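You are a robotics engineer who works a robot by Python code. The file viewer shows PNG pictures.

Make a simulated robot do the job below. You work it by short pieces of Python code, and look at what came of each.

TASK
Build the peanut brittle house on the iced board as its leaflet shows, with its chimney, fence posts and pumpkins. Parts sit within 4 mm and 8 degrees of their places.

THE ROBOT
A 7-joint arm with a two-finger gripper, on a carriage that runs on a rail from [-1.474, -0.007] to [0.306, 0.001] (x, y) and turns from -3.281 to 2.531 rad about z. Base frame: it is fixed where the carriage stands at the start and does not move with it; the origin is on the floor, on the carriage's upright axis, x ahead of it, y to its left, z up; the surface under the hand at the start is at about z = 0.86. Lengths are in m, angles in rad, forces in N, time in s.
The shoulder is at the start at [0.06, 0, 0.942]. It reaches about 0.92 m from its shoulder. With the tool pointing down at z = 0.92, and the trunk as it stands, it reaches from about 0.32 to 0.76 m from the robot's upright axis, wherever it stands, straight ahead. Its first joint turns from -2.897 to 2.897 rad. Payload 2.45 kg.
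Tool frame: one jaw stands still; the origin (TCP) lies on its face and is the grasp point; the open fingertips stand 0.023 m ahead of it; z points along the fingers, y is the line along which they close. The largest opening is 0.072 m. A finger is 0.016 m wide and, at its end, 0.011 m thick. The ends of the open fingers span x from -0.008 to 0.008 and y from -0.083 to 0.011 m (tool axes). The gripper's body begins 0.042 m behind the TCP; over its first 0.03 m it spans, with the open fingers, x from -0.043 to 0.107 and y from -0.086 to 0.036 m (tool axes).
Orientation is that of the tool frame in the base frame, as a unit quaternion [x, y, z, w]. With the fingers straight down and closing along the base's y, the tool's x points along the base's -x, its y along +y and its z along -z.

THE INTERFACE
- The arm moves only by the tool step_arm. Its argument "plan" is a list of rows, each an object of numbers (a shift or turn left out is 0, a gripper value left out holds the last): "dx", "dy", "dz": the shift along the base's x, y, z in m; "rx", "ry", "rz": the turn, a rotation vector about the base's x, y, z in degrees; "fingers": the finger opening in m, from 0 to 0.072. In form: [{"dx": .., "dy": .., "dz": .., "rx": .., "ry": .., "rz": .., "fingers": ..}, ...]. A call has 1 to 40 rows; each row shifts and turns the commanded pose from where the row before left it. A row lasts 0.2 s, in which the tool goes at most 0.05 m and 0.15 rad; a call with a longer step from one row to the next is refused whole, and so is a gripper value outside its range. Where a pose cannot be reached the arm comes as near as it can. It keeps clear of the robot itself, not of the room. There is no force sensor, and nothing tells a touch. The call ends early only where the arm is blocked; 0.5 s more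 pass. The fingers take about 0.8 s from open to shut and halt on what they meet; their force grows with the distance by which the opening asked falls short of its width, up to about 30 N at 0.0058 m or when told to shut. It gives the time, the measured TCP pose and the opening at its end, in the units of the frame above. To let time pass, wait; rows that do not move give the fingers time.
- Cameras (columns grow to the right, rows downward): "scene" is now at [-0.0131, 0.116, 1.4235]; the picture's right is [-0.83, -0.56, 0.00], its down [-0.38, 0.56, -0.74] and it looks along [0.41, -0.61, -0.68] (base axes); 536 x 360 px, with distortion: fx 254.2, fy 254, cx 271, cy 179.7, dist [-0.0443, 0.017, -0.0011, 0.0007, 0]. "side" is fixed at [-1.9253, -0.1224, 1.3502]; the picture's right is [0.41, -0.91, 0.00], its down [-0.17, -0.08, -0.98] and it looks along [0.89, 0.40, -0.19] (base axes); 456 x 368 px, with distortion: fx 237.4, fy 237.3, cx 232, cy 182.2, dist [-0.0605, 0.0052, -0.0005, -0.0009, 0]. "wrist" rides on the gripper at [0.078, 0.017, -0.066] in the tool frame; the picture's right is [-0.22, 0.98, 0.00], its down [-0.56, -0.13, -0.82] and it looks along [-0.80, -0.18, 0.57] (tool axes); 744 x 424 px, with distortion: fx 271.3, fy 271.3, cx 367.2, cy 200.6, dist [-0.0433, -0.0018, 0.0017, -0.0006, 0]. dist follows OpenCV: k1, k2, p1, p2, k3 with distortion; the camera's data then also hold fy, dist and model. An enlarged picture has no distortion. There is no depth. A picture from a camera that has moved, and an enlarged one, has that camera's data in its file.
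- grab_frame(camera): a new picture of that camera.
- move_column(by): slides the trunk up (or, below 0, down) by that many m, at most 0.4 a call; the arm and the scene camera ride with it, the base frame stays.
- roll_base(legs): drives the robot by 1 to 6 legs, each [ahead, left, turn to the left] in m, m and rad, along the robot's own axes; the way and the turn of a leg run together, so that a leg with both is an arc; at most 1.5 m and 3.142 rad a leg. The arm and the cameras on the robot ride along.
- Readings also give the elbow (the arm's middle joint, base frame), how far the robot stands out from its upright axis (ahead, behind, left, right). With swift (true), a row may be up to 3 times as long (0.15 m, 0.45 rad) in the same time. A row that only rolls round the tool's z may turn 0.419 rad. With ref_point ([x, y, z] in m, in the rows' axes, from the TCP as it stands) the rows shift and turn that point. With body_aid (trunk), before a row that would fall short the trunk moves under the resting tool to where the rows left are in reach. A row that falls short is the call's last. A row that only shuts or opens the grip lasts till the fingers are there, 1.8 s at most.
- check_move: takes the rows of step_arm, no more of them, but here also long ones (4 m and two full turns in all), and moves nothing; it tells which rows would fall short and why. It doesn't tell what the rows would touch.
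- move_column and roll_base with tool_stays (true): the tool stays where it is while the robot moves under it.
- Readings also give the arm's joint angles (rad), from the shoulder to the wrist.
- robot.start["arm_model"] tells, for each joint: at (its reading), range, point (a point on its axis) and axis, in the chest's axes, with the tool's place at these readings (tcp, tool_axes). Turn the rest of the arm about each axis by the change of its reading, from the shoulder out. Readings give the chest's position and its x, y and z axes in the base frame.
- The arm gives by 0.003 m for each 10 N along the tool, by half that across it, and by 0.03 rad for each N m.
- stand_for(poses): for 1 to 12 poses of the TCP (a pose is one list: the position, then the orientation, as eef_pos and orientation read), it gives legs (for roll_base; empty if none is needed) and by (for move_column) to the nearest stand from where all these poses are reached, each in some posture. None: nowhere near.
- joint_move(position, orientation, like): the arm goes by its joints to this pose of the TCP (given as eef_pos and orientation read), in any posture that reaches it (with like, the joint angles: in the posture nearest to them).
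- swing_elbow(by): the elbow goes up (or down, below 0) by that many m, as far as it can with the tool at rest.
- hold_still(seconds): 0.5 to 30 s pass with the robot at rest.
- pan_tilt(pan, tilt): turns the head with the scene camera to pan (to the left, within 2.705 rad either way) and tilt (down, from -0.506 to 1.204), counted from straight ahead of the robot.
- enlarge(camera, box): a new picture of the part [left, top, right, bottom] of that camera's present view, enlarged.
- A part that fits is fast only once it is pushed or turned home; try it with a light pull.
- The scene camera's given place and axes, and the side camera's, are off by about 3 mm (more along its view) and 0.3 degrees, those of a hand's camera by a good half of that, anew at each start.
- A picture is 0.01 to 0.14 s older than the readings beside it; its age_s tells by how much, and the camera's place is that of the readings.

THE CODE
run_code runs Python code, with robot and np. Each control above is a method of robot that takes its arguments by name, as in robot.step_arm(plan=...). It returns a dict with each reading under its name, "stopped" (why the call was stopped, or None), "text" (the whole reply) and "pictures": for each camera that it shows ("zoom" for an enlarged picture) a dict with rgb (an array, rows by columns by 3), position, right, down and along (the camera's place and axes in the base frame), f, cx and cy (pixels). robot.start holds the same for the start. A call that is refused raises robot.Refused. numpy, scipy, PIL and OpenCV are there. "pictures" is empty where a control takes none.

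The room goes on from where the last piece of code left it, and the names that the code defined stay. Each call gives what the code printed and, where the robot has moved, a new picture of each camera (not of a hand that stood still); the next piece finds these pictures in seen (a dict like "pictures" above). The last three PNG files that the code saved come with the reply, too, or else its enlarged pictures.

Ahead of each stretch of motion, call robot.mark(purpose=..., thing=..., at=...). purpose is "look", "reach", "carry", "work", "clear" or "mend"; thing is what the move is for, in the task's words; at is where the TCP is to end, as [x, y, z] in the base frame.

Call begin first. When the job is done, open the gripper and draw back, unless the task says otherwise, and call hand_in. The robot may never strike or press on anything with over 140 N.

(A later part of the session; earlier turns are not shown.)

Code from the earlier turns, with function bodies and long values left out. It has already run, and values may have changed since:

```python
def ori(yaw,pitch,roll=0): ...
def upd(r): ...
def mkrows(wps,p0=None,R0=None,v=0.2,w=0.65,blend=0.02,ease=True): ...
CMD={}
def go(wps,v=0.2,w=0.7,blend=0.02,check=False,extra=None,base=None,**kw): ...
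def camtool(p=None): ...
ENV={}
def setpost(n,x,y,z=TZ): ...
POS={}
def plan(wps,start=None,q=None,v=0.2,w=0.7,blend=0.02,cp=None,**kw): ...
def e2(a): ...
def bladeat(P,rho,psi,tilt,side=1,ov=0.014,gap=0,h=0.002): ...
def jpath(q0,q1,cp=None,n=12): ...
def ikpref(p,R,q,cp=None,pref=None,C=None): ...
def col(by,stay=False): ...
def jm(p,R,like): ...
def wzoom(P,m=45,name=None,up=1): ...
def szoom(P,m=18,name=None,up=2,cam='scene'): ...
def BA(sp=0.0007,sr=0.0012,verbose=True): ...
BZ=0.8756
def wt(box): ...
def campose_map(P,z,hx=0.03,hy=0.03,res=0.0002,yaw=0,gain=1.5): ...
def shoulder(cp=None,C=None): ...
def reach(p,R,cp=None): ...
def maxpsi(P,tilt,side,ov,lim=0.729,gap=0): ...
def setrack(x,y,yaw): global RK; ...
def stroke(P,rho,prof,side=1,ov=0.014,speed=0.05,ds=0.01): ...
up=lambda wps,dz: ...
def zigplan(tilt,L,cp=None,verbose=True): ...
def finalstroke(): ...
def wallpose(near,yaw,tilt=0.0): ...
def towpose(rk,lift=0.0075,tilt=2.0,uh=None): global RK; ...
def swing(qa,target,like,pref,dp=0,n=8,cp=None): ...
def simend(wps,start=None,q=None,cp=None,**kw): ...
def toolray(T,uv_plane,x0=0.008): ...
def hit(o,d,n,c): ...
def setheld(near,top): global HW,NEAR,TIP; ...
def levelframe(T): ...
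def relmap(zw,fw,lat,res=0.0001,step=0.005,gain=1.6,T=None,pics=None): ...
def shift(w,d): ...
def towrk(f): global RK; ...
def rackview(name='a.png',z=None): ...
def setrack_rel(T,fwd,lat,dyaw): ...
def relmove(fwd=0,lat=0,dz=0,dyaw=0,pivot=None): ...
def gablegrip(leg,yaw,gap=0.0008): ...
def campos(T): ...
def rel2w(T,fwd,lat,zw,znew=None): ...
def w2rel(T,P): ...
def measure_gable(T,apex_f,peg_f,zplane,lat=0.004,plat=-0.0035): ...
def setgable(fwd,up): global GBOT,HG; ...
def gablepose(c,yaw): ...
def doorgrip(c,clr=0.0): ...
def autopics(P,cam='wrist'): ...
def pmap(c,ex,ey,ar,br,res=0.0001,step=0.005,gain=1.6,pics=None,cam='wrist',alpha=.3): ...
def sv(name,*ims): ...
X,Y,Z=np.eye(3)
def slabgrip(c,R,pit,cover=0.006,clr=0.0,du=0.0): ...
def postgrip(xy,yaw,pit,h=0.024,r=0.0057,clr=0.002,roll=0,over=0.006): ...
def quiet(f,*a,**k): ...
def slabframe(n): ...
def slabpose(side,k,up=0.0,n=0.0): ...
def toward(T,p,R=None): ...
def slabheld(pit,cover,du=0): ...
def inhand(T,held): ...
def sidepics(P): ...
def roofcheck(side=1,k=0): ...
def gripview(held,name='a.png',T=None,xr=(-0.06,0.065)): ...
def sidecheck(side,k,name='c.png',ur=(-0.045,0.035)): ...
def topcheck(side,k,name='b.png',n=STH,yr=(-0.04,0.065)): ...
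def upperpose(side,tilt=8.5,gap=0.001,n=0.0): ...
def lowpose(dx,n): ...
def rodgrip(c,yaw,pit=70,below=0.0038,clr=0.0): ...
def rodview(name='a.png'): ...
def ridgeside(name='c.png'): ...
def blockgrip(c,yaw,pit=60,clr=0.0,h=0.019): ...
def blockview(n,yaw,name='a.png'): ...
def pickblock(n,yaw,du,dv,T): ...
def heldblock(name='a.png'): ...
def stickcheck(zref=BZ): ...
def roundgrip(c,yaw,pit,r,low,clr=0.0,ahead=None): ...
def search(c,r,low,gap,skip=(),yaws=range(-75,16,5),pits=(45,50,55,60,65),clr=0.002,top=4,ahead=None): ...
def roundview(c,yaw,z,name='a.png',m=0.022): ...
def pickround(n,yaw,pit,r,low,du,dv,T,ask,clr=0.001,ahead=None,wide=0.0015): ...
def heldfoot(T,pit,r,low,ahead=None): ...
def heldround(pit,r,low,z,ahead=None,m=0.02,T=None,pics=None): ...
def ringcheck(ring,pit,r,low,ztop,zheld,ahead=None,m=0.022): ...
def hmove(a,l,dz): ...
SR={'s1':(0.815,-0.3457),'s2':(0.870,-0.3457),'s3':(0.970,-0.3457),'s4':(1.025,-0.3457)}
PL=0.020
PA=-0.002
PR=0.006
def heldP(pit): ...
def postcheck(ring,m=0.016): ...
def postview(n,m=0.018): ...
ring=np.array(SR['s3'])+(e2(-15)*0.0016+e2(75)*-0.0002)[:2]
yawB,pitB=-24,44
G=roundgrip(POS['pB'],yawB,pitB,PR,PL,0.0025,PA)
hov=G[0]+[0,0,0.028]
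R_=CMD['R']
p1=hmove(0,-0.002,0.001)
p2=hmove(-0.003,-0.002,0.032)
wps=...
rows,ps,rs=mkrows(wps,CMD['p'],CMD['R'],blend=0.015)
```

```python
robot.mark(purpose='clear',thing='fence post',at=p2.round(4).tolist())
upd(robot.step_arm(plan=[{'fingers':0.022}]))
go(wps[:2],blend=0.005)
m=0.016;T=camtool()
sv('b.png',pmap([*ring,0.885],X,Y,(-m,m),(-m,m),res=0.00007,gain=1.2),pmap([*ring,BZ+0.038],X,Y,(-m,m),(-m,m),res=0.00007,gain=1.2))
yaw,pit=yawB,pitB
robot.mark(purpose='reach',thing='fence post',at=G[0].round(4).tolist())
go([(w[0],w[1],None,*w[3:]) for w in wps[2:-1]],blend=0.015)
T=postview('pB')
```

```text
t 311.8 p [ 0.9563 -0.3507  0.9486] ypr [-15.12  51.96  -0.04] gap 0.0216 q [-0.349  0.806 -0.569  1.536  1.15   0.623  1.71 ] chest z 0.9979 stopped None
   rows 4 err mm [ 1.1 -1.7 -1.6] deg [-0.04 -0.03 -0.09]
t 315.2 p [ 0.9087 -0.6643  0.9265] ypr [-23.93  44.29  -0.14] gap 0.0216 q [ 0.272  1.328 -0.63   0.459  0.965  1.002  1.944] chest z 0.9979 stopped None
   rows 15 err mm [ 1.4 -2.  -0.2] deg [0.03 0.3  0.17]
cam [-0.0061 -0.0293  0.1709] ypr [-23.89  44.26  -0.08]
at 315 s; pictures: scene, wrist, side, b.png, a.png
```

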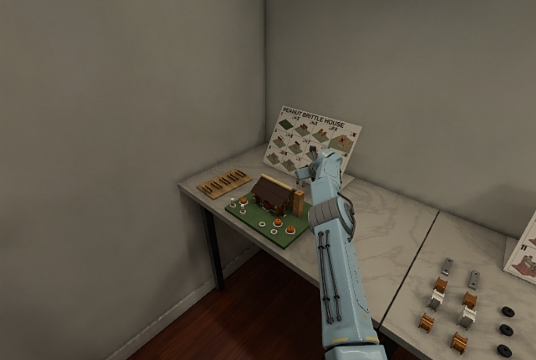

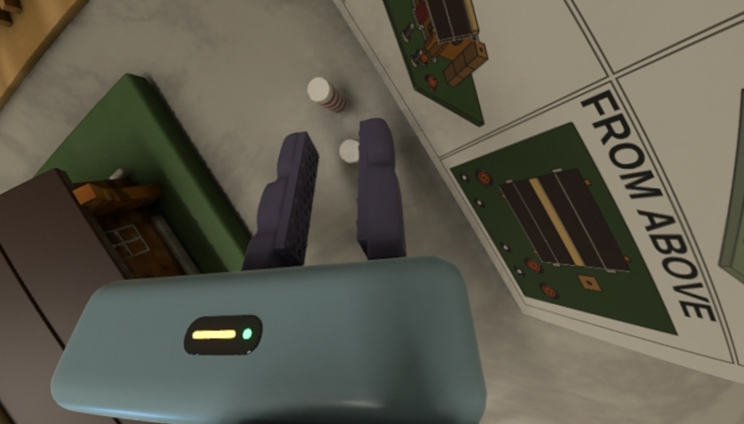

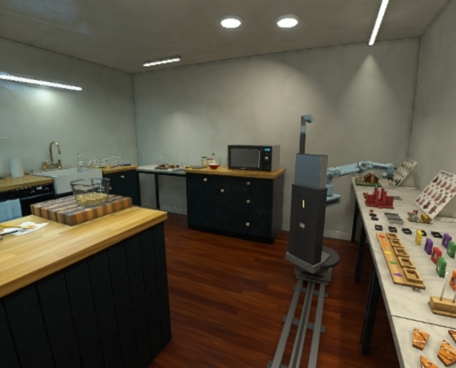

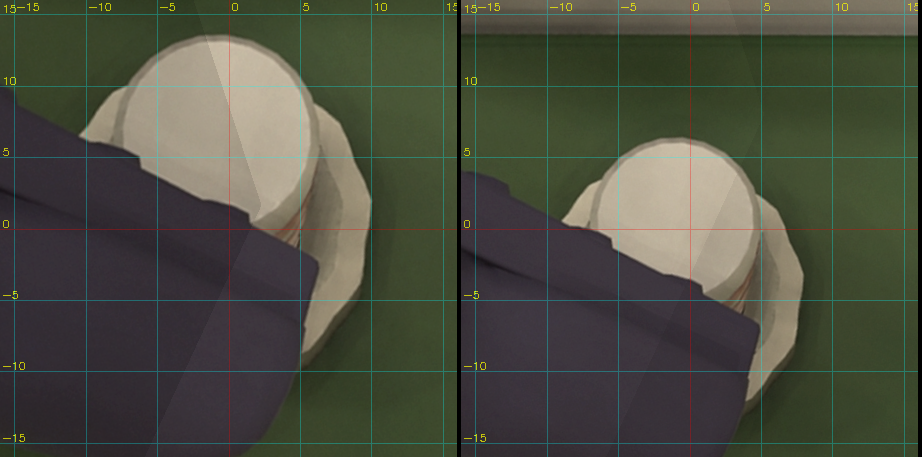

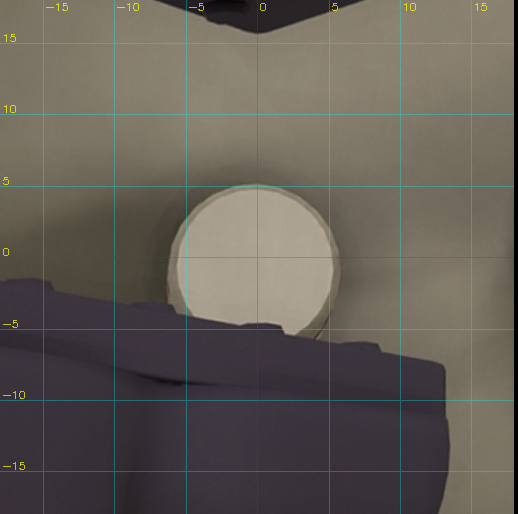

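```python
m=0.016
sv('b.png',pmap(POS['pA']+[0,0,0.038],X,Y,(-m,m),(-m,m),res=0.00007,gain=1.1),pmap(POS['pA'],X,Y,(-m,m),(-m,m),res=0.00007,gain=1.1))
Tg=pickround('pB',yaw,pit,PR,PL,-0.0002,-0.0009,T,0.0085,clr=0.0007,ahead=PA)
sv('a.png',heldround(pit,PR,PL,0.038,PA,m=0.016))
ENV.pop('pB')
SR['s2']=(0.8698,-0.3456)
y2=-15;rc=np.array([*SR['s2'],BZ])
H=roundgrip(rc-e2(y2)*0.015+[0,0,0.018],y2,pit,PR,PL,0,PA);F=roundgrip(rc,y2,pit,PR,PL,0,PA)
R_=CMD['R']
wps=[(CMD['p']+[-0.008,0.003,0.06],R_,None,0.12),(np.array([0.88,-0.61,1.035]),R_,None),(np.array([0.86,-0.48,1.055]),ori(-20,pit),None),(np.array([0.845,-0.365,1.02]),H[1],None),(H[0]+[-0.002,0,0.03],H[1],None),(H[0],H[1],None,0.08)]
plan(wps,gap=0.012,held=heldP(pit),skip=('rings',),lim=0.03,blend=0.015)
print(simend(wps)[::3].round(2))
```

```text
t 317.1 p [ 0.9077 -0.6611  0.9002] ypr [-24.45  44.09  -0.13] gap 0.0108 q [ 0.253  1.323 -0.586  0.555  1.011  0.925  1.885] chest z 0.9979 stopped None
   rows 5 err mm [ 1.  -1.7 -0.3] deg [-0.04  0.12 -0.37]
at grip [-0.0001 -0.0012 -0.0001] [-24.28  44.27  -0.09]
17 rows
   clearances mm: {'held/table': (np.float64(0.1), 0), 'body/roof-10': (np.float64(14.2), 0), 'held/board': (np.float64(18.0), 17), 'fmov/pA': (np.float64(18.5), 0), 'body/gableN': (np.float64(18.6), 0), 'ffix/table': (np.float64(20.1), 0), 'fmov/table': (np.float64(20.1), 0), 'ffix/leaflet': (np.float64(20.6), 0), 'held/leaflet': (np.float64(22.1), 0), 'held/pA': (np.float64(22.3), 0), 'ffix/pA': (np.float64(24.1), 0), 'held/ridgeP': (np.float64(27.8), 9), 'ffix/kP': (np.float64(29.3), 17)} | ik err 0.0 min q4 0.57 q6 0.54 q end [-0.17  0.61 -0.39  2.01  1.89  0.61  0.74]
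[[ 0.25  1.32 -0.58  0.57  1.02  0.92  1.86]
 [ 0.24  1.26 -0.59  0.61  0.99  0.96  1.86]
 [ 0.15  1.01 -0.59  0.92  0.98  0.97  1.77]
 [-0.01  0.72 -0.55  1.39  1.06  0.81  1.6 ]
 [-0.12  0.54 -0.45  1.77  1.29  0.61  1.35]
 [-0.15  0.56 -0.37  1.99  1.79  0.56  0.85]
 [-0.17  0.61 -0.39  2.01  1.89  0.61  0.74]]
at 317 s; pictures: scene, wrist, side, b.png, a.png
```

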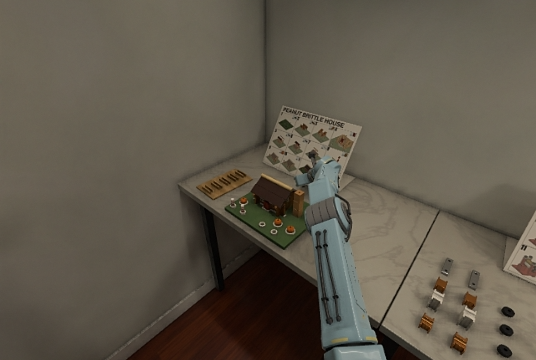

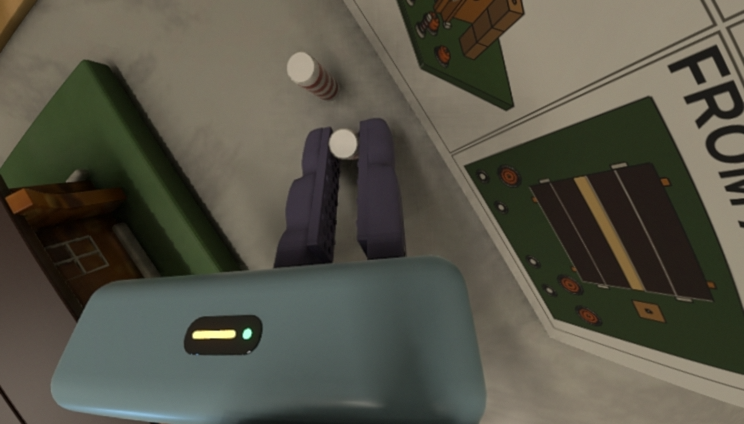

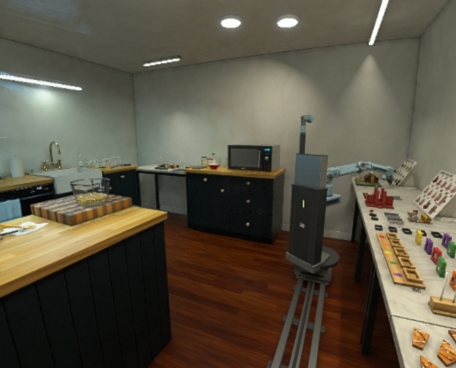

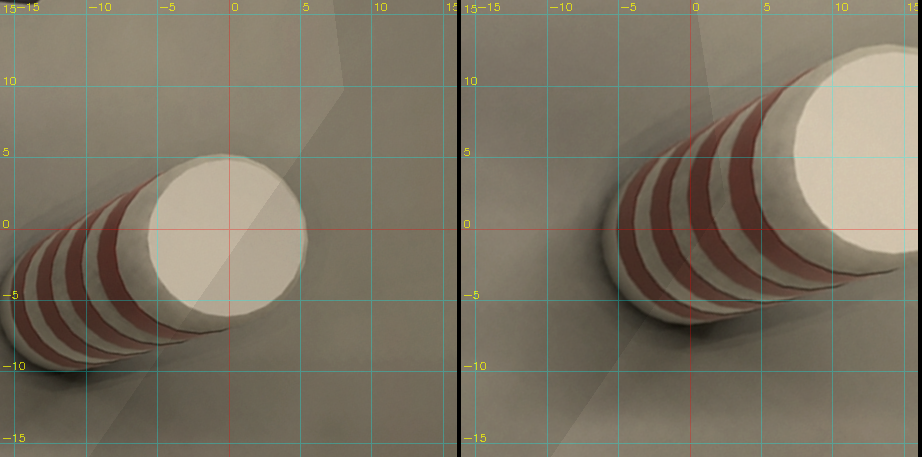

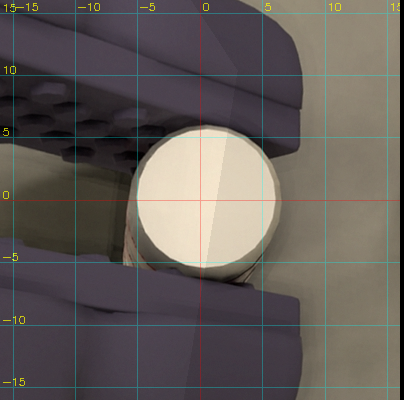

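```python
setpost('pA',0.9558,-0.6632,0.857)
zpick=CMD['p'][2];print(zpick)
robot.mark(purpose='carry',thing='fence post',at=F[0].round(4).tolist())
go(wps,blend=0.015)
T=postcheck(SR['s2'])
```

```text
0.9004973112760325
t 321.0 p [ 0.8435 -0.344   0.9346] ypr [-15.31  43.91   0.05] gap 0.0108 q [-0.232  0.628 -0.476  2.005  1.864  0.653  0.771] chest z 0.9977 stopped None
   rows 17 err mm [ 2.3  0.2 -0.7] deg [ 0.01 -0.09 -0.35]
foot - ring (ahead,left,up) mm [-14.2  -0.2  16.5] cam [-22. -26. 161.] tilt [0.1  0.09]
at 321 s; pictures: scene, wrist, side, a.png
```

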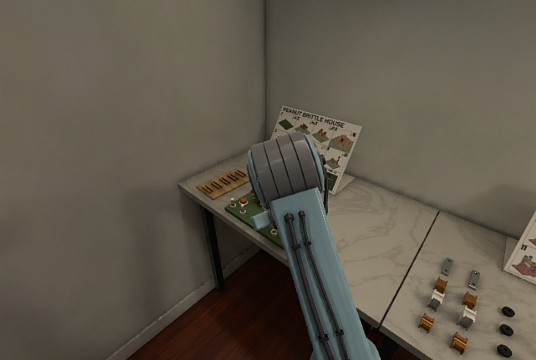

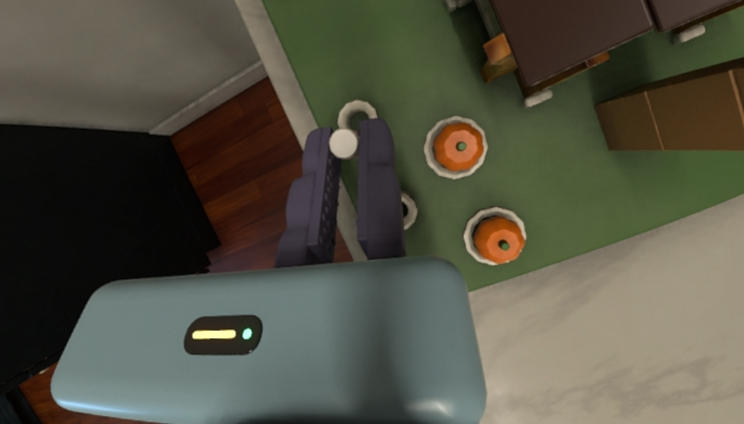

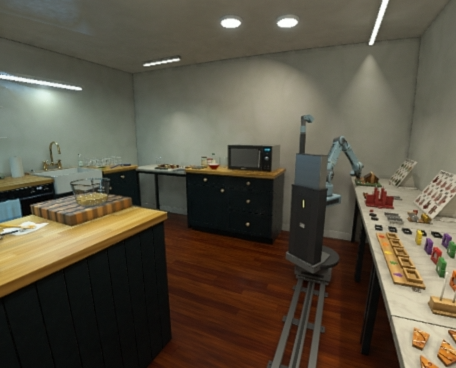

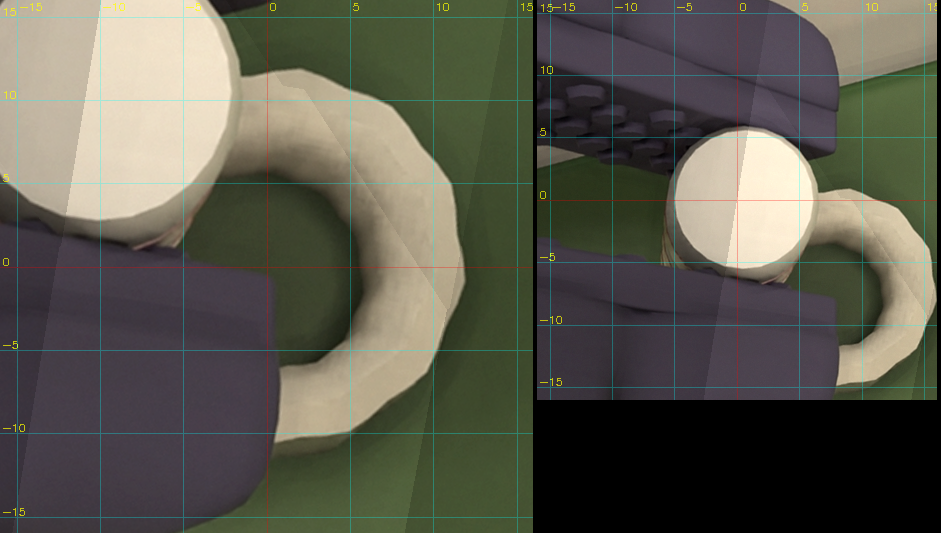

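```python
ring=np.array(SR['s2'])+(e2(-15)*0.0006+e2(75)*0.0007)[:2];print(ring)
go([(hmove(0.0145,0.0005,-0.0045),CMD['R'],None,0.05)],blend=0.005)
T=postcheck(ring)
```

```text
[ 0.8706 -0.3451]
t 322.1 p [ 0.8566 -0.3485  0.9291] ypr [-15.31  43.91   0.05] gap 0.0108 q [-0.23   0.66  -0.466  1.958  1.857  0.641  0.806] chest z 0.9977 stopped None
   rows 3 err mm [ 1.3 -1.1 -1.7] deg [ 0.01 -0.09 -0.35]
foot - ring (ahead,left,up) mm [ 0.4 -2.1 10.6] cam [ -7. -28. 155.] tilt [0.01 0.07]
at 322 s; pictures: scene, wrist, side, a.png
```

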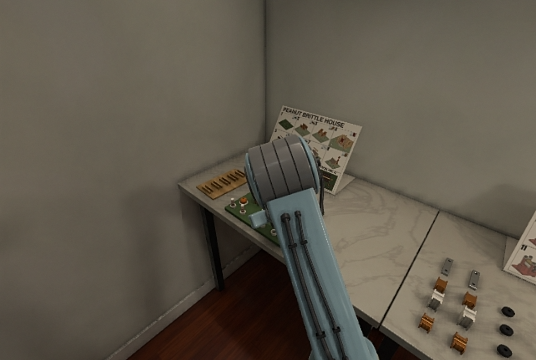

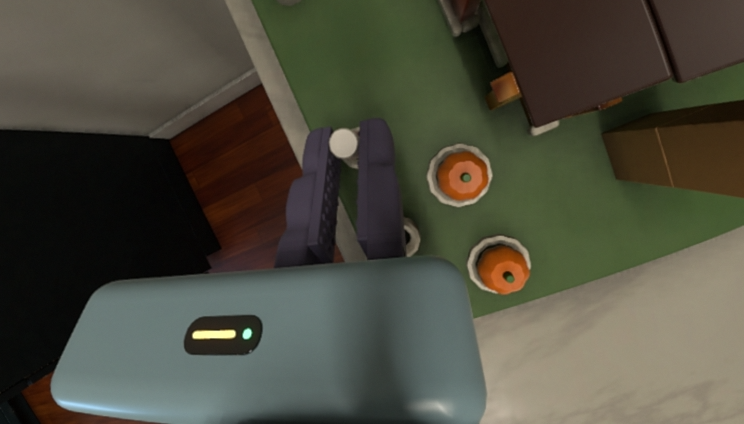

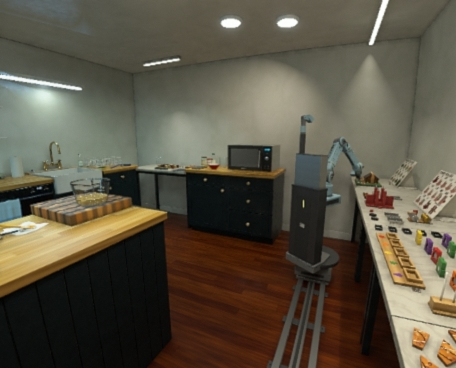

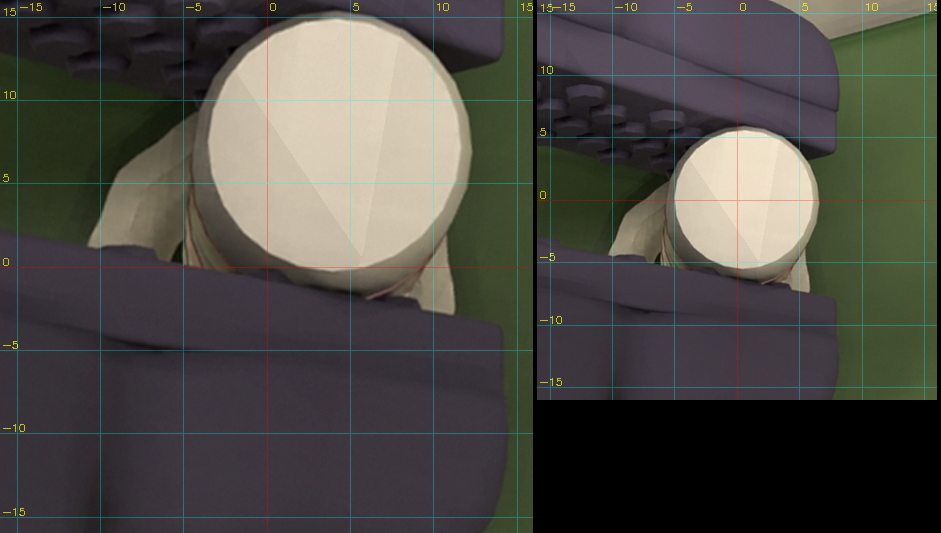

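```python
go([(hmove(-0.0004,0.0005,-0.003),CMD['R'],None,0.02),(hmove(-0.0004,0.0005,-0.0119),CMD['R'],None,0.025)],blend=0.004)
T=postcheck(ring)
setpost('pB',0.8702,-0.3455,BZ)
R_=CMD['R']
for yawA,pitA in((-25,34),(-24,32),(-23,33)):
    G=roundgrip(POS['pA'],yawA,pitA,PR,PL+0.001,0.0025,PA);hov=G[0]+[-0.002,0.001,0.027];print(G[0],reach(*G),reach(hov,G[1]))
    p1=hmove(0,-0.002,0.001);p2=hmove(-0.003,-0.002,0.032)
    wps=[(p1,R_,None,0.03),(p2,R_,None,0.08),(np.array([0.855,-0.375,1.025]),R_,None),(np.array([0.87,-0.47,1.045]),ori(-20,39),None),(np.array([0.91,-0.60,1.025]),G[1],None),(hov+[-0.008,0.004,0.04],G[1],None),(hov,G[1],None,0.1),(G[0],G[1],None,0.05)]
    plan(wps,gap=0.022,skip=('rings',),lim=0.03,blend=0.015)
    print(simend(wps)[::4].round(2))
    rows,ps,rs=mkrows(wps,CMD['p'],CMD['R'],blend=0.015);print(max(reach(p,r) for p,r in zip(ps,rs)));print(robot.check_move(plan=rows)['text'])
```

```text
t 323.1 p [ 0.8563 -0.3472  0.9181] ypr [-15.38  43.92   0.11] gap 0.0108 q [-0.236  0.681 -0.471  1.967  1.897  0.661  0.761] chest z 0.9977 stopped None
   rows 4 err mm [ 1.2 -0.4 -0.8] deg [ 0.05 -0.1  -0.45]
foot - ring (ahead,left,up) mm [-1.2 -0.4 -0.1] cam [ -9. -26. 144.] tilt [0.12 0.06]
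[ 0.9372 -0.6639  0.8975] 0.7248163167535626 0.7233515228567211
20 rows
   clearances mm: {'ffix/pB': (np.float64(-0.3), 0), 'ffix/pA': (np.float64(2.8), 17), 'fmov/pA': (np.float64(7.8), 20), 'fmov/pB': (np.float64(9.4), 2), 'body/roof-10': (np.float64(14.2), 18), 'ffix/leaflet': (np.float64(15.2), 20), 'ffix/table': (np.float64(19.3), 20), 'fmov/table': (np.float64(19.3), 20), 'fmov/board': (np.float64(21.7), 0), 'ffix/board': (np.float64(21.7), 0), 'forearm/ch3': (np.float64(23.4), 20), 'ffix/kP': (np.float64(25.5), 0), 'motor/table': (np.float64(26.6), 20), 'body/board': (np.float64(27.7), 20), 'motor/leaflet': (np.float64(27.8), 20), 'motor/k2': (np.float64(28.6), 0)} | ik err 0.0 min q4 0.53 q6 0.58 q end [ 0.25  1.37 -0.54  0.53  1.27  0.77  1.76]
[[-0.24  0.68 -0.47  1.97  1.9   0.67  0.75]
 [-0.21  0.6  -0.45  1.94  1.74  0.6   0.91]
 [-0.08  0.61 -0.47  1.64  1.34  0.66  1.34]
 [ 0.1   0.94 -0.51  1.11  1.3   0.76  1.54]
 [ 0.23  1.29 -0.56  0.59  1.24  0.8   1.77]
 [ 0.25  1.36 -0.55  0.53  1.27  0.77  1.76]]
0.7248163167535626
every row is in reach
[ 0.9366 -0.6639  0.897 ] 0.7226787078680987 0.7210029981867868
20 rows
   clearances mm: {'ffix/pB': (np.float64(-0.3), 0), 'ffix/pA': (np.float64(2.8), 17), 'fmov/pA': (np.float64(7.8), 20), 'fmov/pB': (np.float64(9.4), 2), 'body/roof-10': (np.float64(14.2), 17), 'ffix/leaflet': (np.float64(15.1), 20), 'ffix/table': (np.float64(19.3), 20), 'fmov/table': (np.float64(19.3), 20), 'fmov/board': (np.float64(21.7), 0), 'ffix/board': (np.float64(21.7), 0), 'motor/table': (np.float64(24.1), 20), 'forearm/ch3': (np.float64(24.8), 20), 'motor/leaflet': (np.float64(25.3), 20), 'ffix/kP': (np.float64(25.5), 0), 'body/board': (np.float64(25.7), 20), 'motor/k2': (np.float64(28.6), 0)} | ik err 0.0 min q4 0.57 q6 0.58 q end [ 0.26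  1.36 -0.51  0.57  1.33  0.75  1.66]
[[-0.24  0.68 -0.47  1.97  1.9   0.67  0.75]
 [-0.21  0.6  -0.45  1.94  1.74  0.6   0.91]
 [-0.08  0.61 -0.47  1.64  1.34  0.67  1.34]
 [ 0.12  0.93 -0.49  1.12  1.36  0.76  1.46]
 [ 0.24  1.28 -0.53  0.62  1.3   0.79  1.67]
 [ 0.26  1.35 -0.51  0.57  1.33  0.75  1.66]]
0.7226787078680987
every row is in reach
[ 0.9369 -0.6644  0.8972] 0.7260148728526288 0.7244491122848172
20 rows
   clearances mm: {'ffix/pB': (np.float64(-0.3), 0), 'ffix/pA': (np.float64(2.8), 17), 'fmov/pA': (np.float64(7.8), 20), 'fmov/pB': (np.float64(9.4), 2), 'ffix/leaflet': (np.float64(15.0), 20), 'body/roof-10': (np.float64(15.7), 18), 'ffix/table': (np.float64(19.3), 20), 'fmov/table': (np.float64(19.3), 20), 'fmov/board': (np.float64(21.7), 0), 'ffix/board': (np.float64(21.7), 0), 'motor/leaflet': (np.float64(24.6), 20), 'motor/table': (np.float64(25.3), 20), 'ffix/kP': (np.float64(25.5), 0), 'forearm/ch3': (np.float64(26.7), 20), 'body/board': (np.float64(27.0), 20), 'motor/k2': (np.float64(28.6), 0), 'body/leaflet': (np.float64(29.1), 20)} | ik err 0.0 min q4 0.51 q6 0.58 q end [ 0.27  1.38 -0.52  0.51  1.28  0.79  1.71]
[[-0.24  0.68 -0.47  1.97  1.9   0.67  0.75]
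 [-0.21  0.6  -0.45  1.94  1.74  0.6   0.91]
 [-0.08  0.61 -0.47  1.64  1.34  0.67  1.34]
 [ 0.12  0.94 -0.49  1.1   1.32  0.79  1.49]
 [ 0.25  1.3  -0.54  0.57  1.25  0.83  1.71]
 [ 0.27  1.37 -0.53  0.51  1.28  0.79  1.71]]
0.7260148728526288
every row is in reach
at 323 s; pictures: scene, wrist, side, a.png
```

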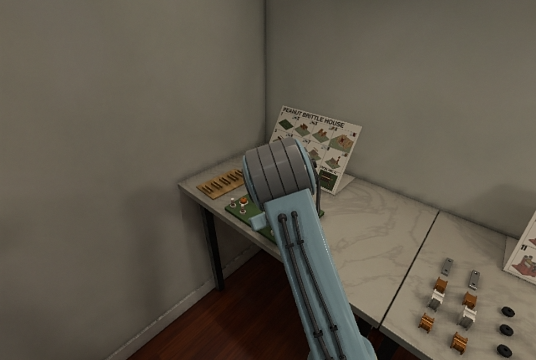

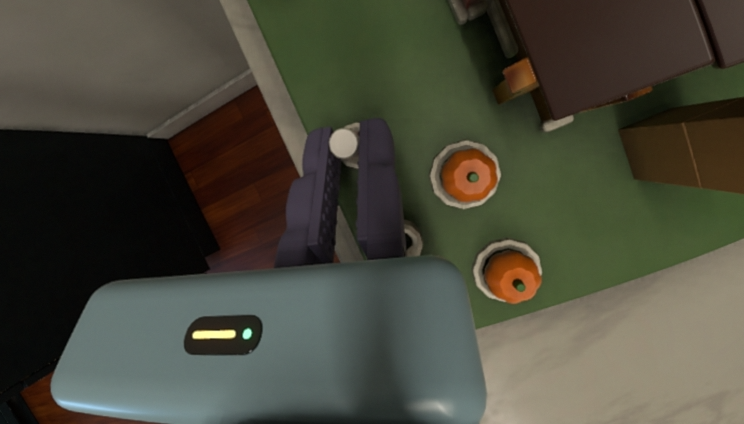

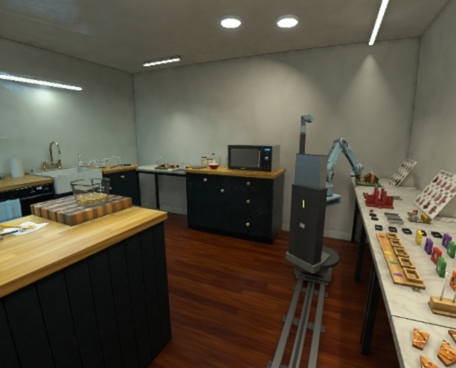

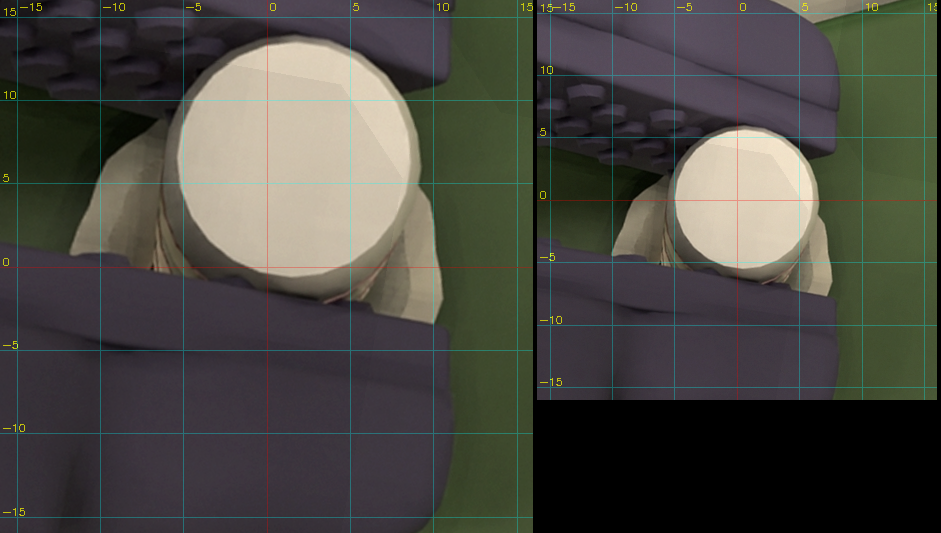

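```python
yawA,pitA=-24,33
G=roundgrip(POS['pA'],yawA,pitA,PR,PL,0.0025,PA);hov=G[0]+[-0.001,0.0005,0.028];print(G[0],reach(*G),reach(hov,G[1]))
wps=[(p1,R_,None,0.03),(p2,R_,None,0.08),(np.array([0.855,-0.375,1.025]),R_,None),(np.array([0.87,-0.47,1.045]),ori(-20,39),None),(np.array([0.91,-0.605,1.025]),G[1],None),(hov+[-0.006,0.002,0.04],G[1],None),(hov,G[1],None,0.1)]
plan(wps,gap=0.022,skip=('rings',),lim=0.03,blend=0.015)
robot.mark(purpose='clear',thing='fence post',at=p2.round(4).tolist())
upd(robot.step_arm(plan=[{'fingers':0.022}]))
go(wps[:2],blend=0.005)
m=0.016;T=camtool()
sv('b.png',pmap([*ring,0.885],X,Y,(-m,m),(-m,m),res=0.00007,gain=1.2),pmap([*ring,BZ+0.038],X,Y,(-m,m),(-m,m),res=0.00007,gain=1.2))
yaw,pit=yawA,pitA
robot.mark(purpose='reach',thing='fence post',at=G[0].round(4).tolist())
go(wps[2:],blend=0.015)
T=postview('pA')
```

```text
[ 0.9369 -0.6641  0.8962] 0.7244623560460843 0.7238977364852173
17 rows
   clearances mm: {'ffix/pB': (np.float64(-0.3), 0), 'fmov/pB': (np.float64(9.5), 2), 'ffix/pA': (np.float64(10.7), 17), 'fmov/pA': (np.float64(13.0), 17), 'body/roof-10': (np.float64(21.3), 17), 'fmov/board': (np.float64(21.7), 0), 'ffix/board': (np.float64(21.7), 0), 'ffix/kP': (np.float64(25.5), 0), 'motor/k2': (np.float64(28.6), 0), 'ffix/leaflet': (np.float64(28.8), 17)} | ik err 0.0 min q4 0.55 q6 0.58 q end [ 0.25  1.33 -0.54  0.55  1.26  0.8   1.74]
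t 324.9 p [ 0.8533 -0.3499  0.9506] ypr [-15.17  43.92   0.19] gap 0.0217 q [-0.22   0.611 -0.457  1.957  1.785  0.611  0.88 ] chest z 0.9977 stopped None
   rows 4 err mm [ 1.6 -1.9 -0.3] deg [ 0.11 -0.11 -0.3 ]
t 328.3 p [ 0.937  -0.6644  0.9231] ypr [-23.93  33.37   0.07] gap 0.0217 q [ 0.26   1.333 -0.534  0.522  1.225  0.803  1.772] chest z 0.9977 stopped None
   rows 15 err mm [ 1.1 -0.8 -1.1] deg [0.21 0.31 0.03]
cam [-0.0312 -0.0292  0.1683] ypr [-23.97  33.38  -0.01]
at 328 s; pictures: scene, wrist, side, b.png, a.png
```

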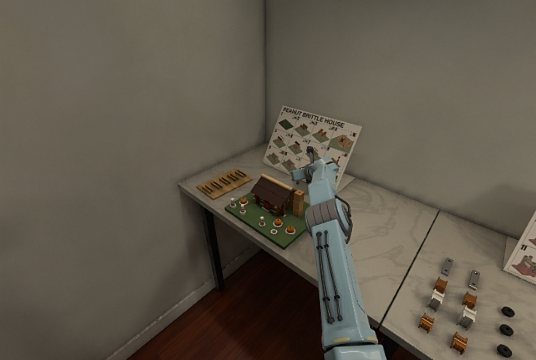

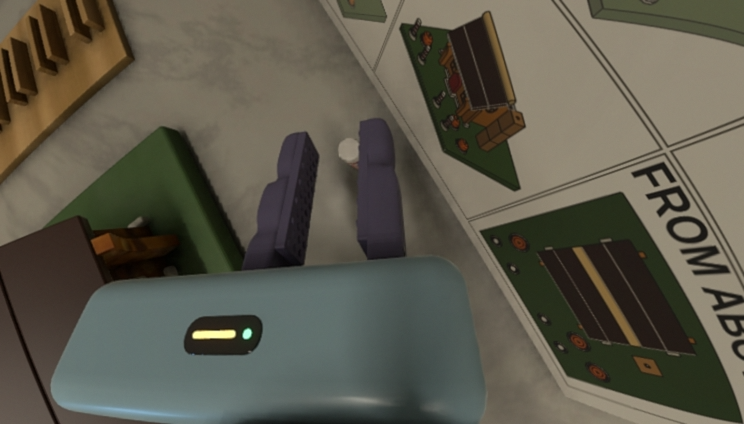

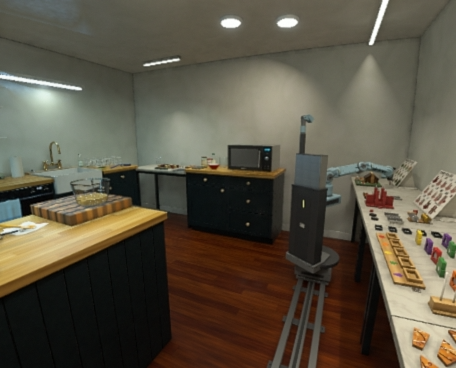

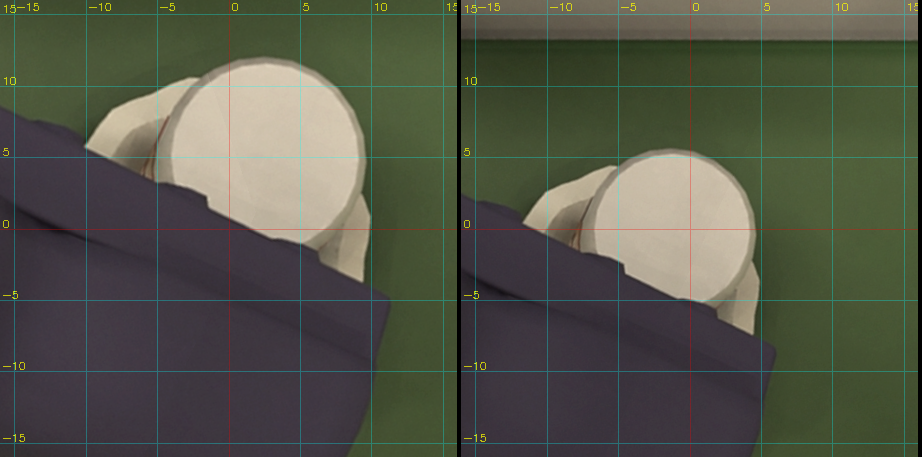

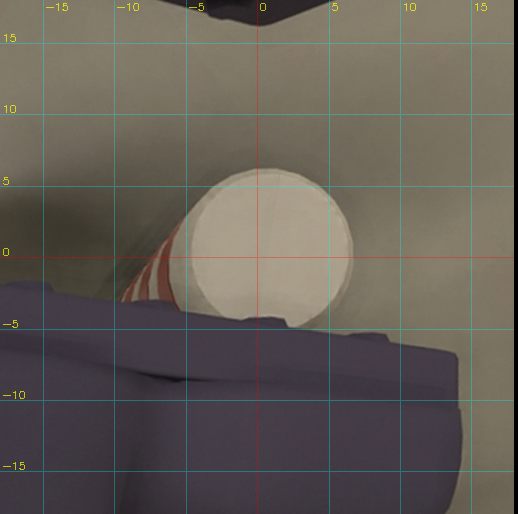

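```python
Tg=pickround('pA',yaw,pit,PR,PL,0.0006,0.0002,T,0.0085,clr=0.0007,ahead=PA)
sv('a.png',heldround(pit,PR,PL,0.038,PA,m=0.016))
ENV.pop('pA');zpick=CMD['p'][2];print(zpick)
SR['s1']=(0.8148,-0.3455)
y2=-18;rc=np.array([*SR['s1'],BZ])
H=roundgrip(rc-e2(y2)*0.023+[0,0,0.018],y2,pit,PR,PL,0,PA);F=roundgrip(rc,y2,pit,PR,PL,0,PA)
R_=CMD['R']
wps=[(CMD['p']+[-0.005,0.001,0.06],R_,None,0.12),(np.array([0.905,-0.615,1.035]),R_,None),(np.array([0.85,-0.48,1.06]),ori(-21,pit),None),(np.array([0.79,-0.365,1.02]),H[1],None),(H[0]+[-0.002,0,0.03],H[1],None),(H[0],H[1],None,0.08)]
plan(wps+[(F[0]+[0,0,0.013],F[1],None,0.05),(F[0],F[1],None,0.05)],gap=0.012,held=heldP(pit),skip=('rings',),lim=0.03,blend=0.015)
print(simend(wps)[::3].round(2))
rows,ps,rs=mkrows(wps,CMD['p'],CMD['R'],blend=0.015);print(robot.check_move(plan=rows)['text'])
```

```text
t 330.0 p [ 0.9384 -0.6621  0.8958] ypr [-23.93  33.37   0.07] gap 0.0109 q [ 0.258  1.36  -0.496  0.543  1.258  0.759  1.721] chest z 0.9977 stopped None
   rows 5 err mm [ 0.5 -1.2 -1.5] deg [0.21 0.31 0.03]
at grip [-0.001   0.0003 -0.002 ] [-23.94  33.53   0.02]
0.8972865405070517
22 rows
   clearances mm: {'held/table': (np.float64(-0.6), 0), 'held/board': (np.float64(0.0), 22), 'body/roof-10': (np.float64(11.7), 1), 'ffix/leaflet': (np.float64(17.6), 0), 'held/leaflet': (np.float64(18.9), 0), 'ffix/table': (np.float64(19.4), 0), 'fmov/table': (np.float64(19.4), 0), 'ffix/board': (np.float64(20.1), 22), 'fmov/board': (np.float64(20.1), 22), 'forearm/ch3': (np.float64(24.3), 0), 'ffix/kP': (np.float64(24.8), 22), 'ffix/k2': (np.float64(25.4), 22), 'motor/table': (np.float64(25.4), 0), 'body/board': (np.float64(26.2), 0), 'held/kP': (np.float64(26.8), 22), 'motor/board': (np.float64(27.2), 22), 'motor/leaflet': (np.float64(28.5),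 0)} | ik err 0.0 min q4 0.57 q6 0.65 q end [-0.11  0.64 -0.39  2.21  2.21  0.98  0.2 ]
[[ 0.26  1.35 -0.48  0.57  1.27  0.75  1.69]
 [ 0.25  1.29 -0.5   0.6   1.24  0.78  1.72]
 [ 0.18  1.02 -0.48  0.94  1.26  0.79  1.59]
 [ 0.09  0.71 -0.4   1.46  1.43  0.69  1.27]
 [ 0.01  0.49 -0.35  1.89  1.75  0.66  0.84]
 [-0.08  0.46 -0.39  2.22  2.09  0.82  0.36]
 [-0.1   0.57 -0.4   2.28  2.17  0.97  0.19]]
every row is in reach
at 330 s; pictures: scene, wrist, side, a.png
```

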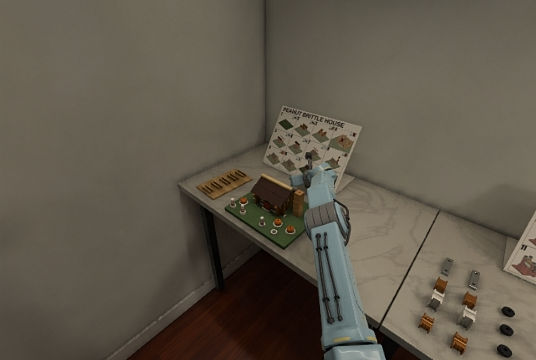

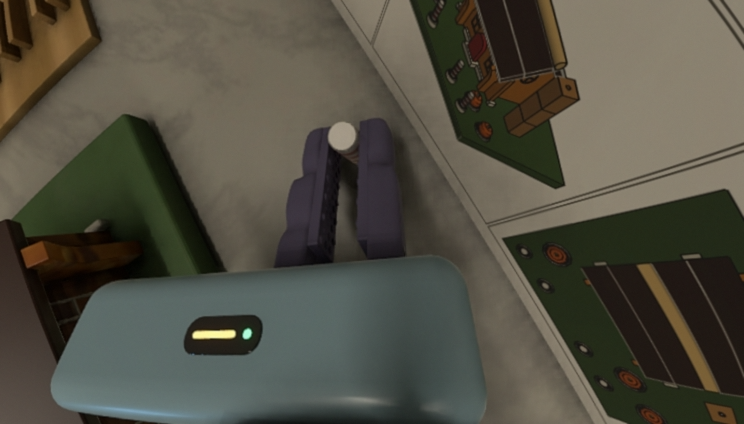

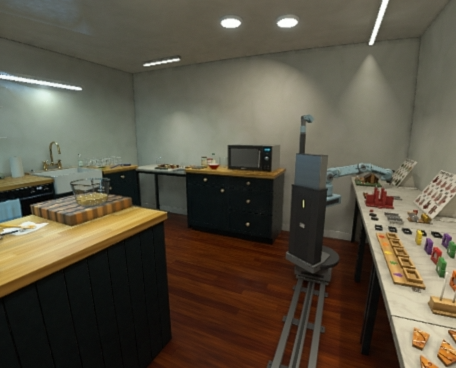

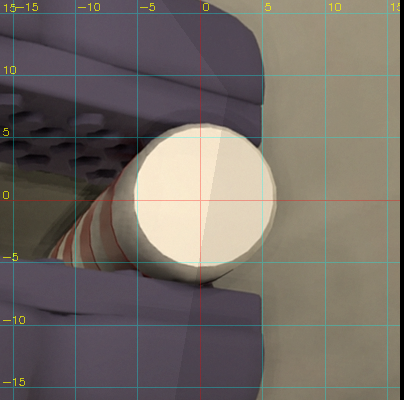

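```python
wps[0]=(CMD['p']+[-0.002,-0.001,0.06],R_,None,0.12)
robot.mark(purpose='carry',thing='fence post',at=F[0].round(4).tolist())
go(wps,blend=0.015)
T=postcheck(SR['s1'])
```

```text
t 333.9 p [ 0.7754 -0.3398  0.9306] ypr [-18.01  32.95   0.19] gap 0.0104 q [-0.145  0.588 -0.457  2.276  2.157  1.002  0.216] chest z 0.9983 stopped None
   rows 18 err mm [ 0.4 -0.9 -2.2] deg [ 0.13 -0.09 -0.11]
foot - ring (ahead,left,up) mm [-21.5  -0.1  15.2] cam [-53. -26. 156.] tilt [ 0.21 -0.01]
at 334 s; pictures: scene, wrist, side, a.png
```

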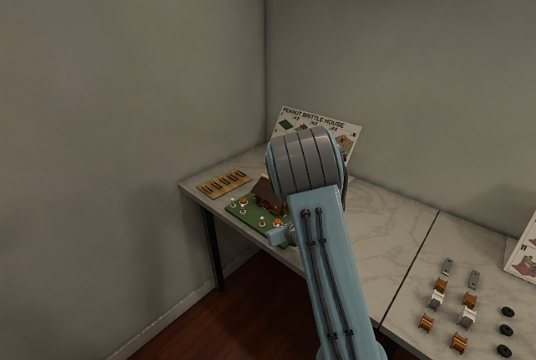

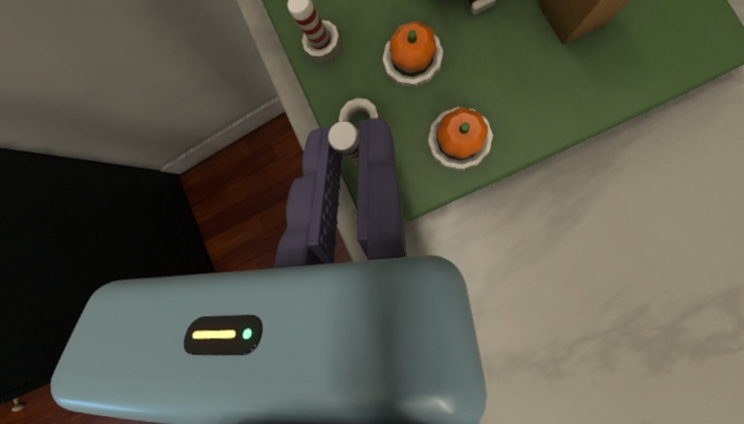

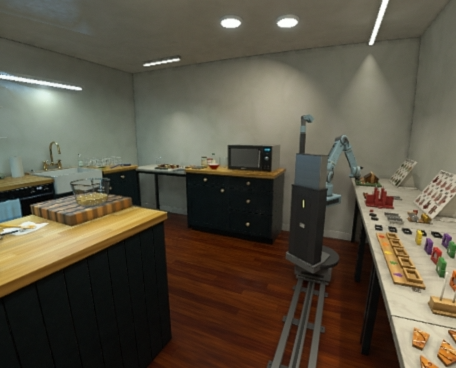

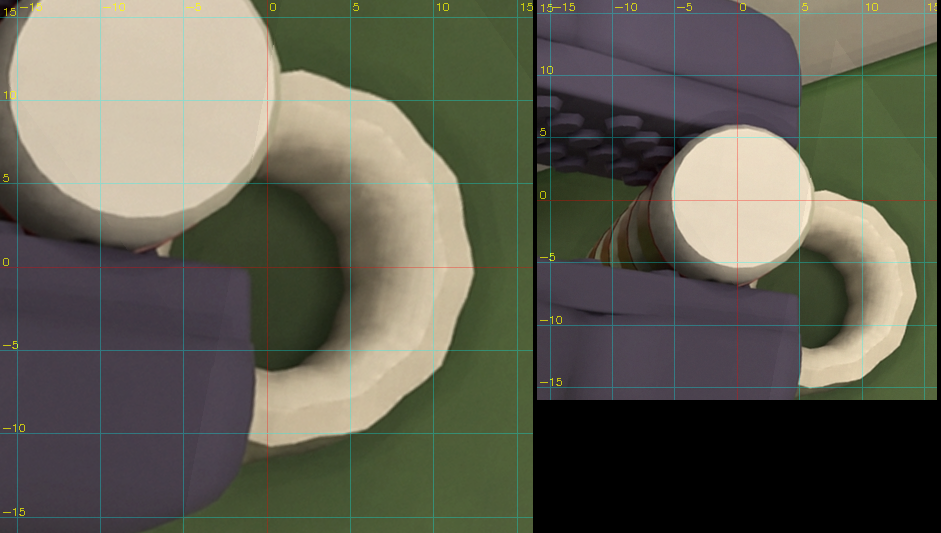

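```python
ring=np.array(SR['s1'])+(e2(-18)*0.0011+e2(72)*0.0005)[:2];print(ring)
go([(hmove(0.0225,0.0005,-0.0040),CMD['R'],None,0.06)],blend=0.005)
T=postcheck(ring)
```

```text
[ 0.816  -0.3454]
t 335.0 p [ 0.7973 -0.3451  0.9276] ypr [-18.01  32.95   0.19] gap 0.0104 q [-0.155  0.621 -0.447  2.213  2.176  0.967  0.257] chest z 0.9983 stopped None
   rows 3 err mm [ 0.8  0.2 -1.2] deg [ 0.13 -0.09 -0.11]
foot - ring (ahead,left,up) mm [-0.9  0.7 12. ] cam [-32. -25. 153.] tilt [0.17 0.09]
at 335 s; pictures: scene, wrist, side, a.png
```

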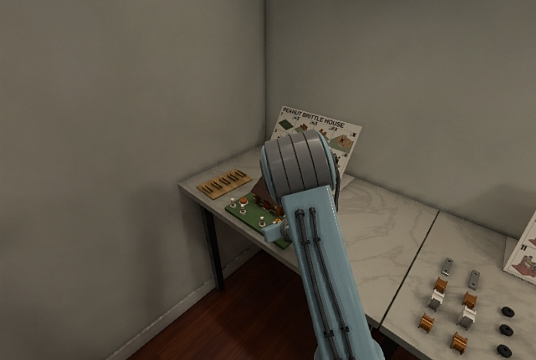

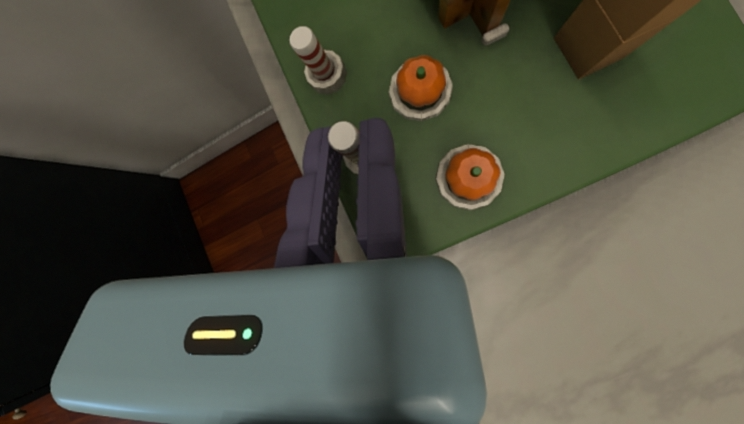

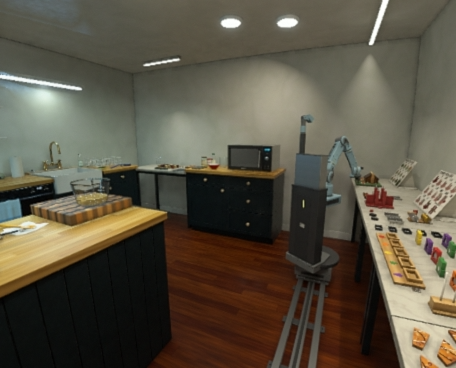

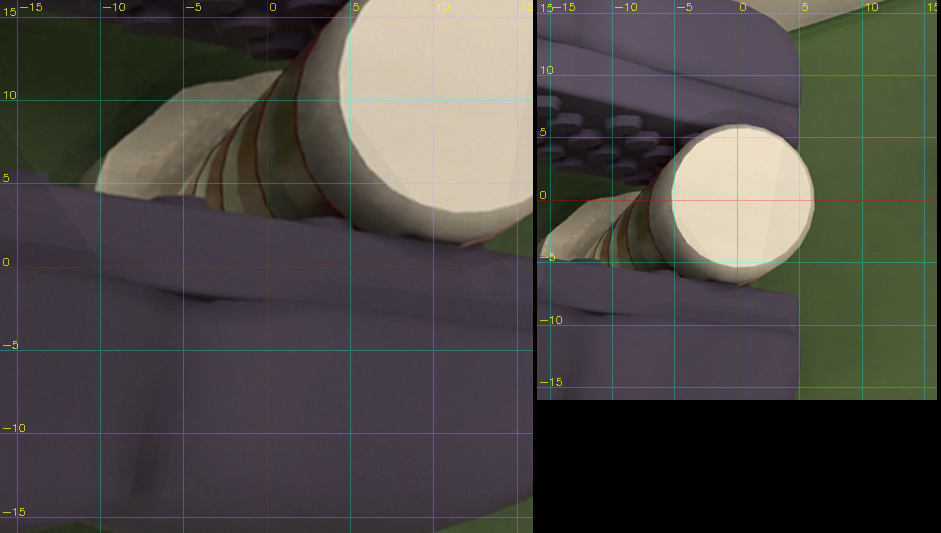

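```python
go([(hmove(0.0005,-0.0001,-0.003),CMD['R'],None,0.02),(hmove(0.0005,-0.0001,-0.0131),CMD['R'],None,0.025)],blend=0.004)
T=postcheck(ring)
setpost('pA',0.8152,-0.3455,BZ)
R_=CMD['R']
p1=hmove(0,-0.002,0.001);p2=hmove(-0.004,-0.002,0.032)
for fin,Rf in((np.array([0.74,-0.33,1.05]),ori(-22,40)),(np.array([0.72,-0.30,1.06]),ori(-25,45))):
    wps=[(p1,R_,None,0.03),(p2,R_,None,0.08),(fin,Rf,0.06)]
    plan(wps,gap=0.022,skip=('rings',),lim=0.03,blend=0.008)
    print(simend(wps)[::3].round(2))
```

```text
t 336.2 p [ 0.7978 -0.3465  0.9138] ypr [-17.89  32.97   0.31] gap 0.0108 q [-0.15   0.654 -0.443  2.211  2.185  1.004  0.23 ] chest z 0.9983 stopped None
   rows 4 err mm [ 0.8 -0.9 -1.9] deg [ 0.23 -0.11 -0.06]
foot - ring (ahead,left,up) mm [-0.5 -0.8 -1.1] cam [-32. -27. 140.] tilt [0.22 0.01]
7 rows
   clearances mm: {'ffix/pA': (np.float64(0.1), 0), 'fmov/pA': (np.float64(8.9), 2), 'fmov/board': (np.float64(20.9), 0), 'ffix/board': (np.float64(21.0), 0), 'ffix/kP': (np.float64(25.4), 0), 'ffix/k2': (np.float64(25.8), 1), 'motor/board': (np.float64(28.1), 0)} | ik err 0.0 min q4 2.21 q6 0.47 q end [-0.13  0.22 -0.41  2.24  1.79  0.47  0.87]
[[-0.15  0.65 -0.44  2.21  2.18  1.    0.23]
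 [-0.15  0.61 -0.45  2.21  2.16  0.96  0.26]
 [-0.16  0.36 -0.45  2.24  2.02  0.66  0.54]
 [-0.13  0.22 -0.41  2.24  1.79  0.47  0.87]]
8 rows
   clearances mm: {'ffix/pA': (np.float64(0.1), 0), 'fmov/pA': (np.float64(8.9), 2), 'fmov/board': (np.float64(20.9), 0), 'ffix/board': (np.float64(21.0), 0), 'ffix/kP': (np.float64(25.4), 0), 'ffix/k2': (np.float64(25.8), 1), 'motor/board': (np.float64(28.1), 0)} | ik err 0.0 min q4 2.21 q6 0.28 q end [-0.15  0.11 -0.35  2.28  1.55  0.28  1.26]
[[-0.15  0.65 -0.44  2.21  2.18  1.    0.23]
 [-0.15  0.6  -0.45  2.22  2.16  0.95  0.27]
 [-0.19  0.29 -0.45  2.28  2.02  0.53  0.64]
 [-0.15  0.11 -0.35  2.28  1.55  0.28  1.26]]
at 336 s; pictures: scene, wrist, side, a.png
```

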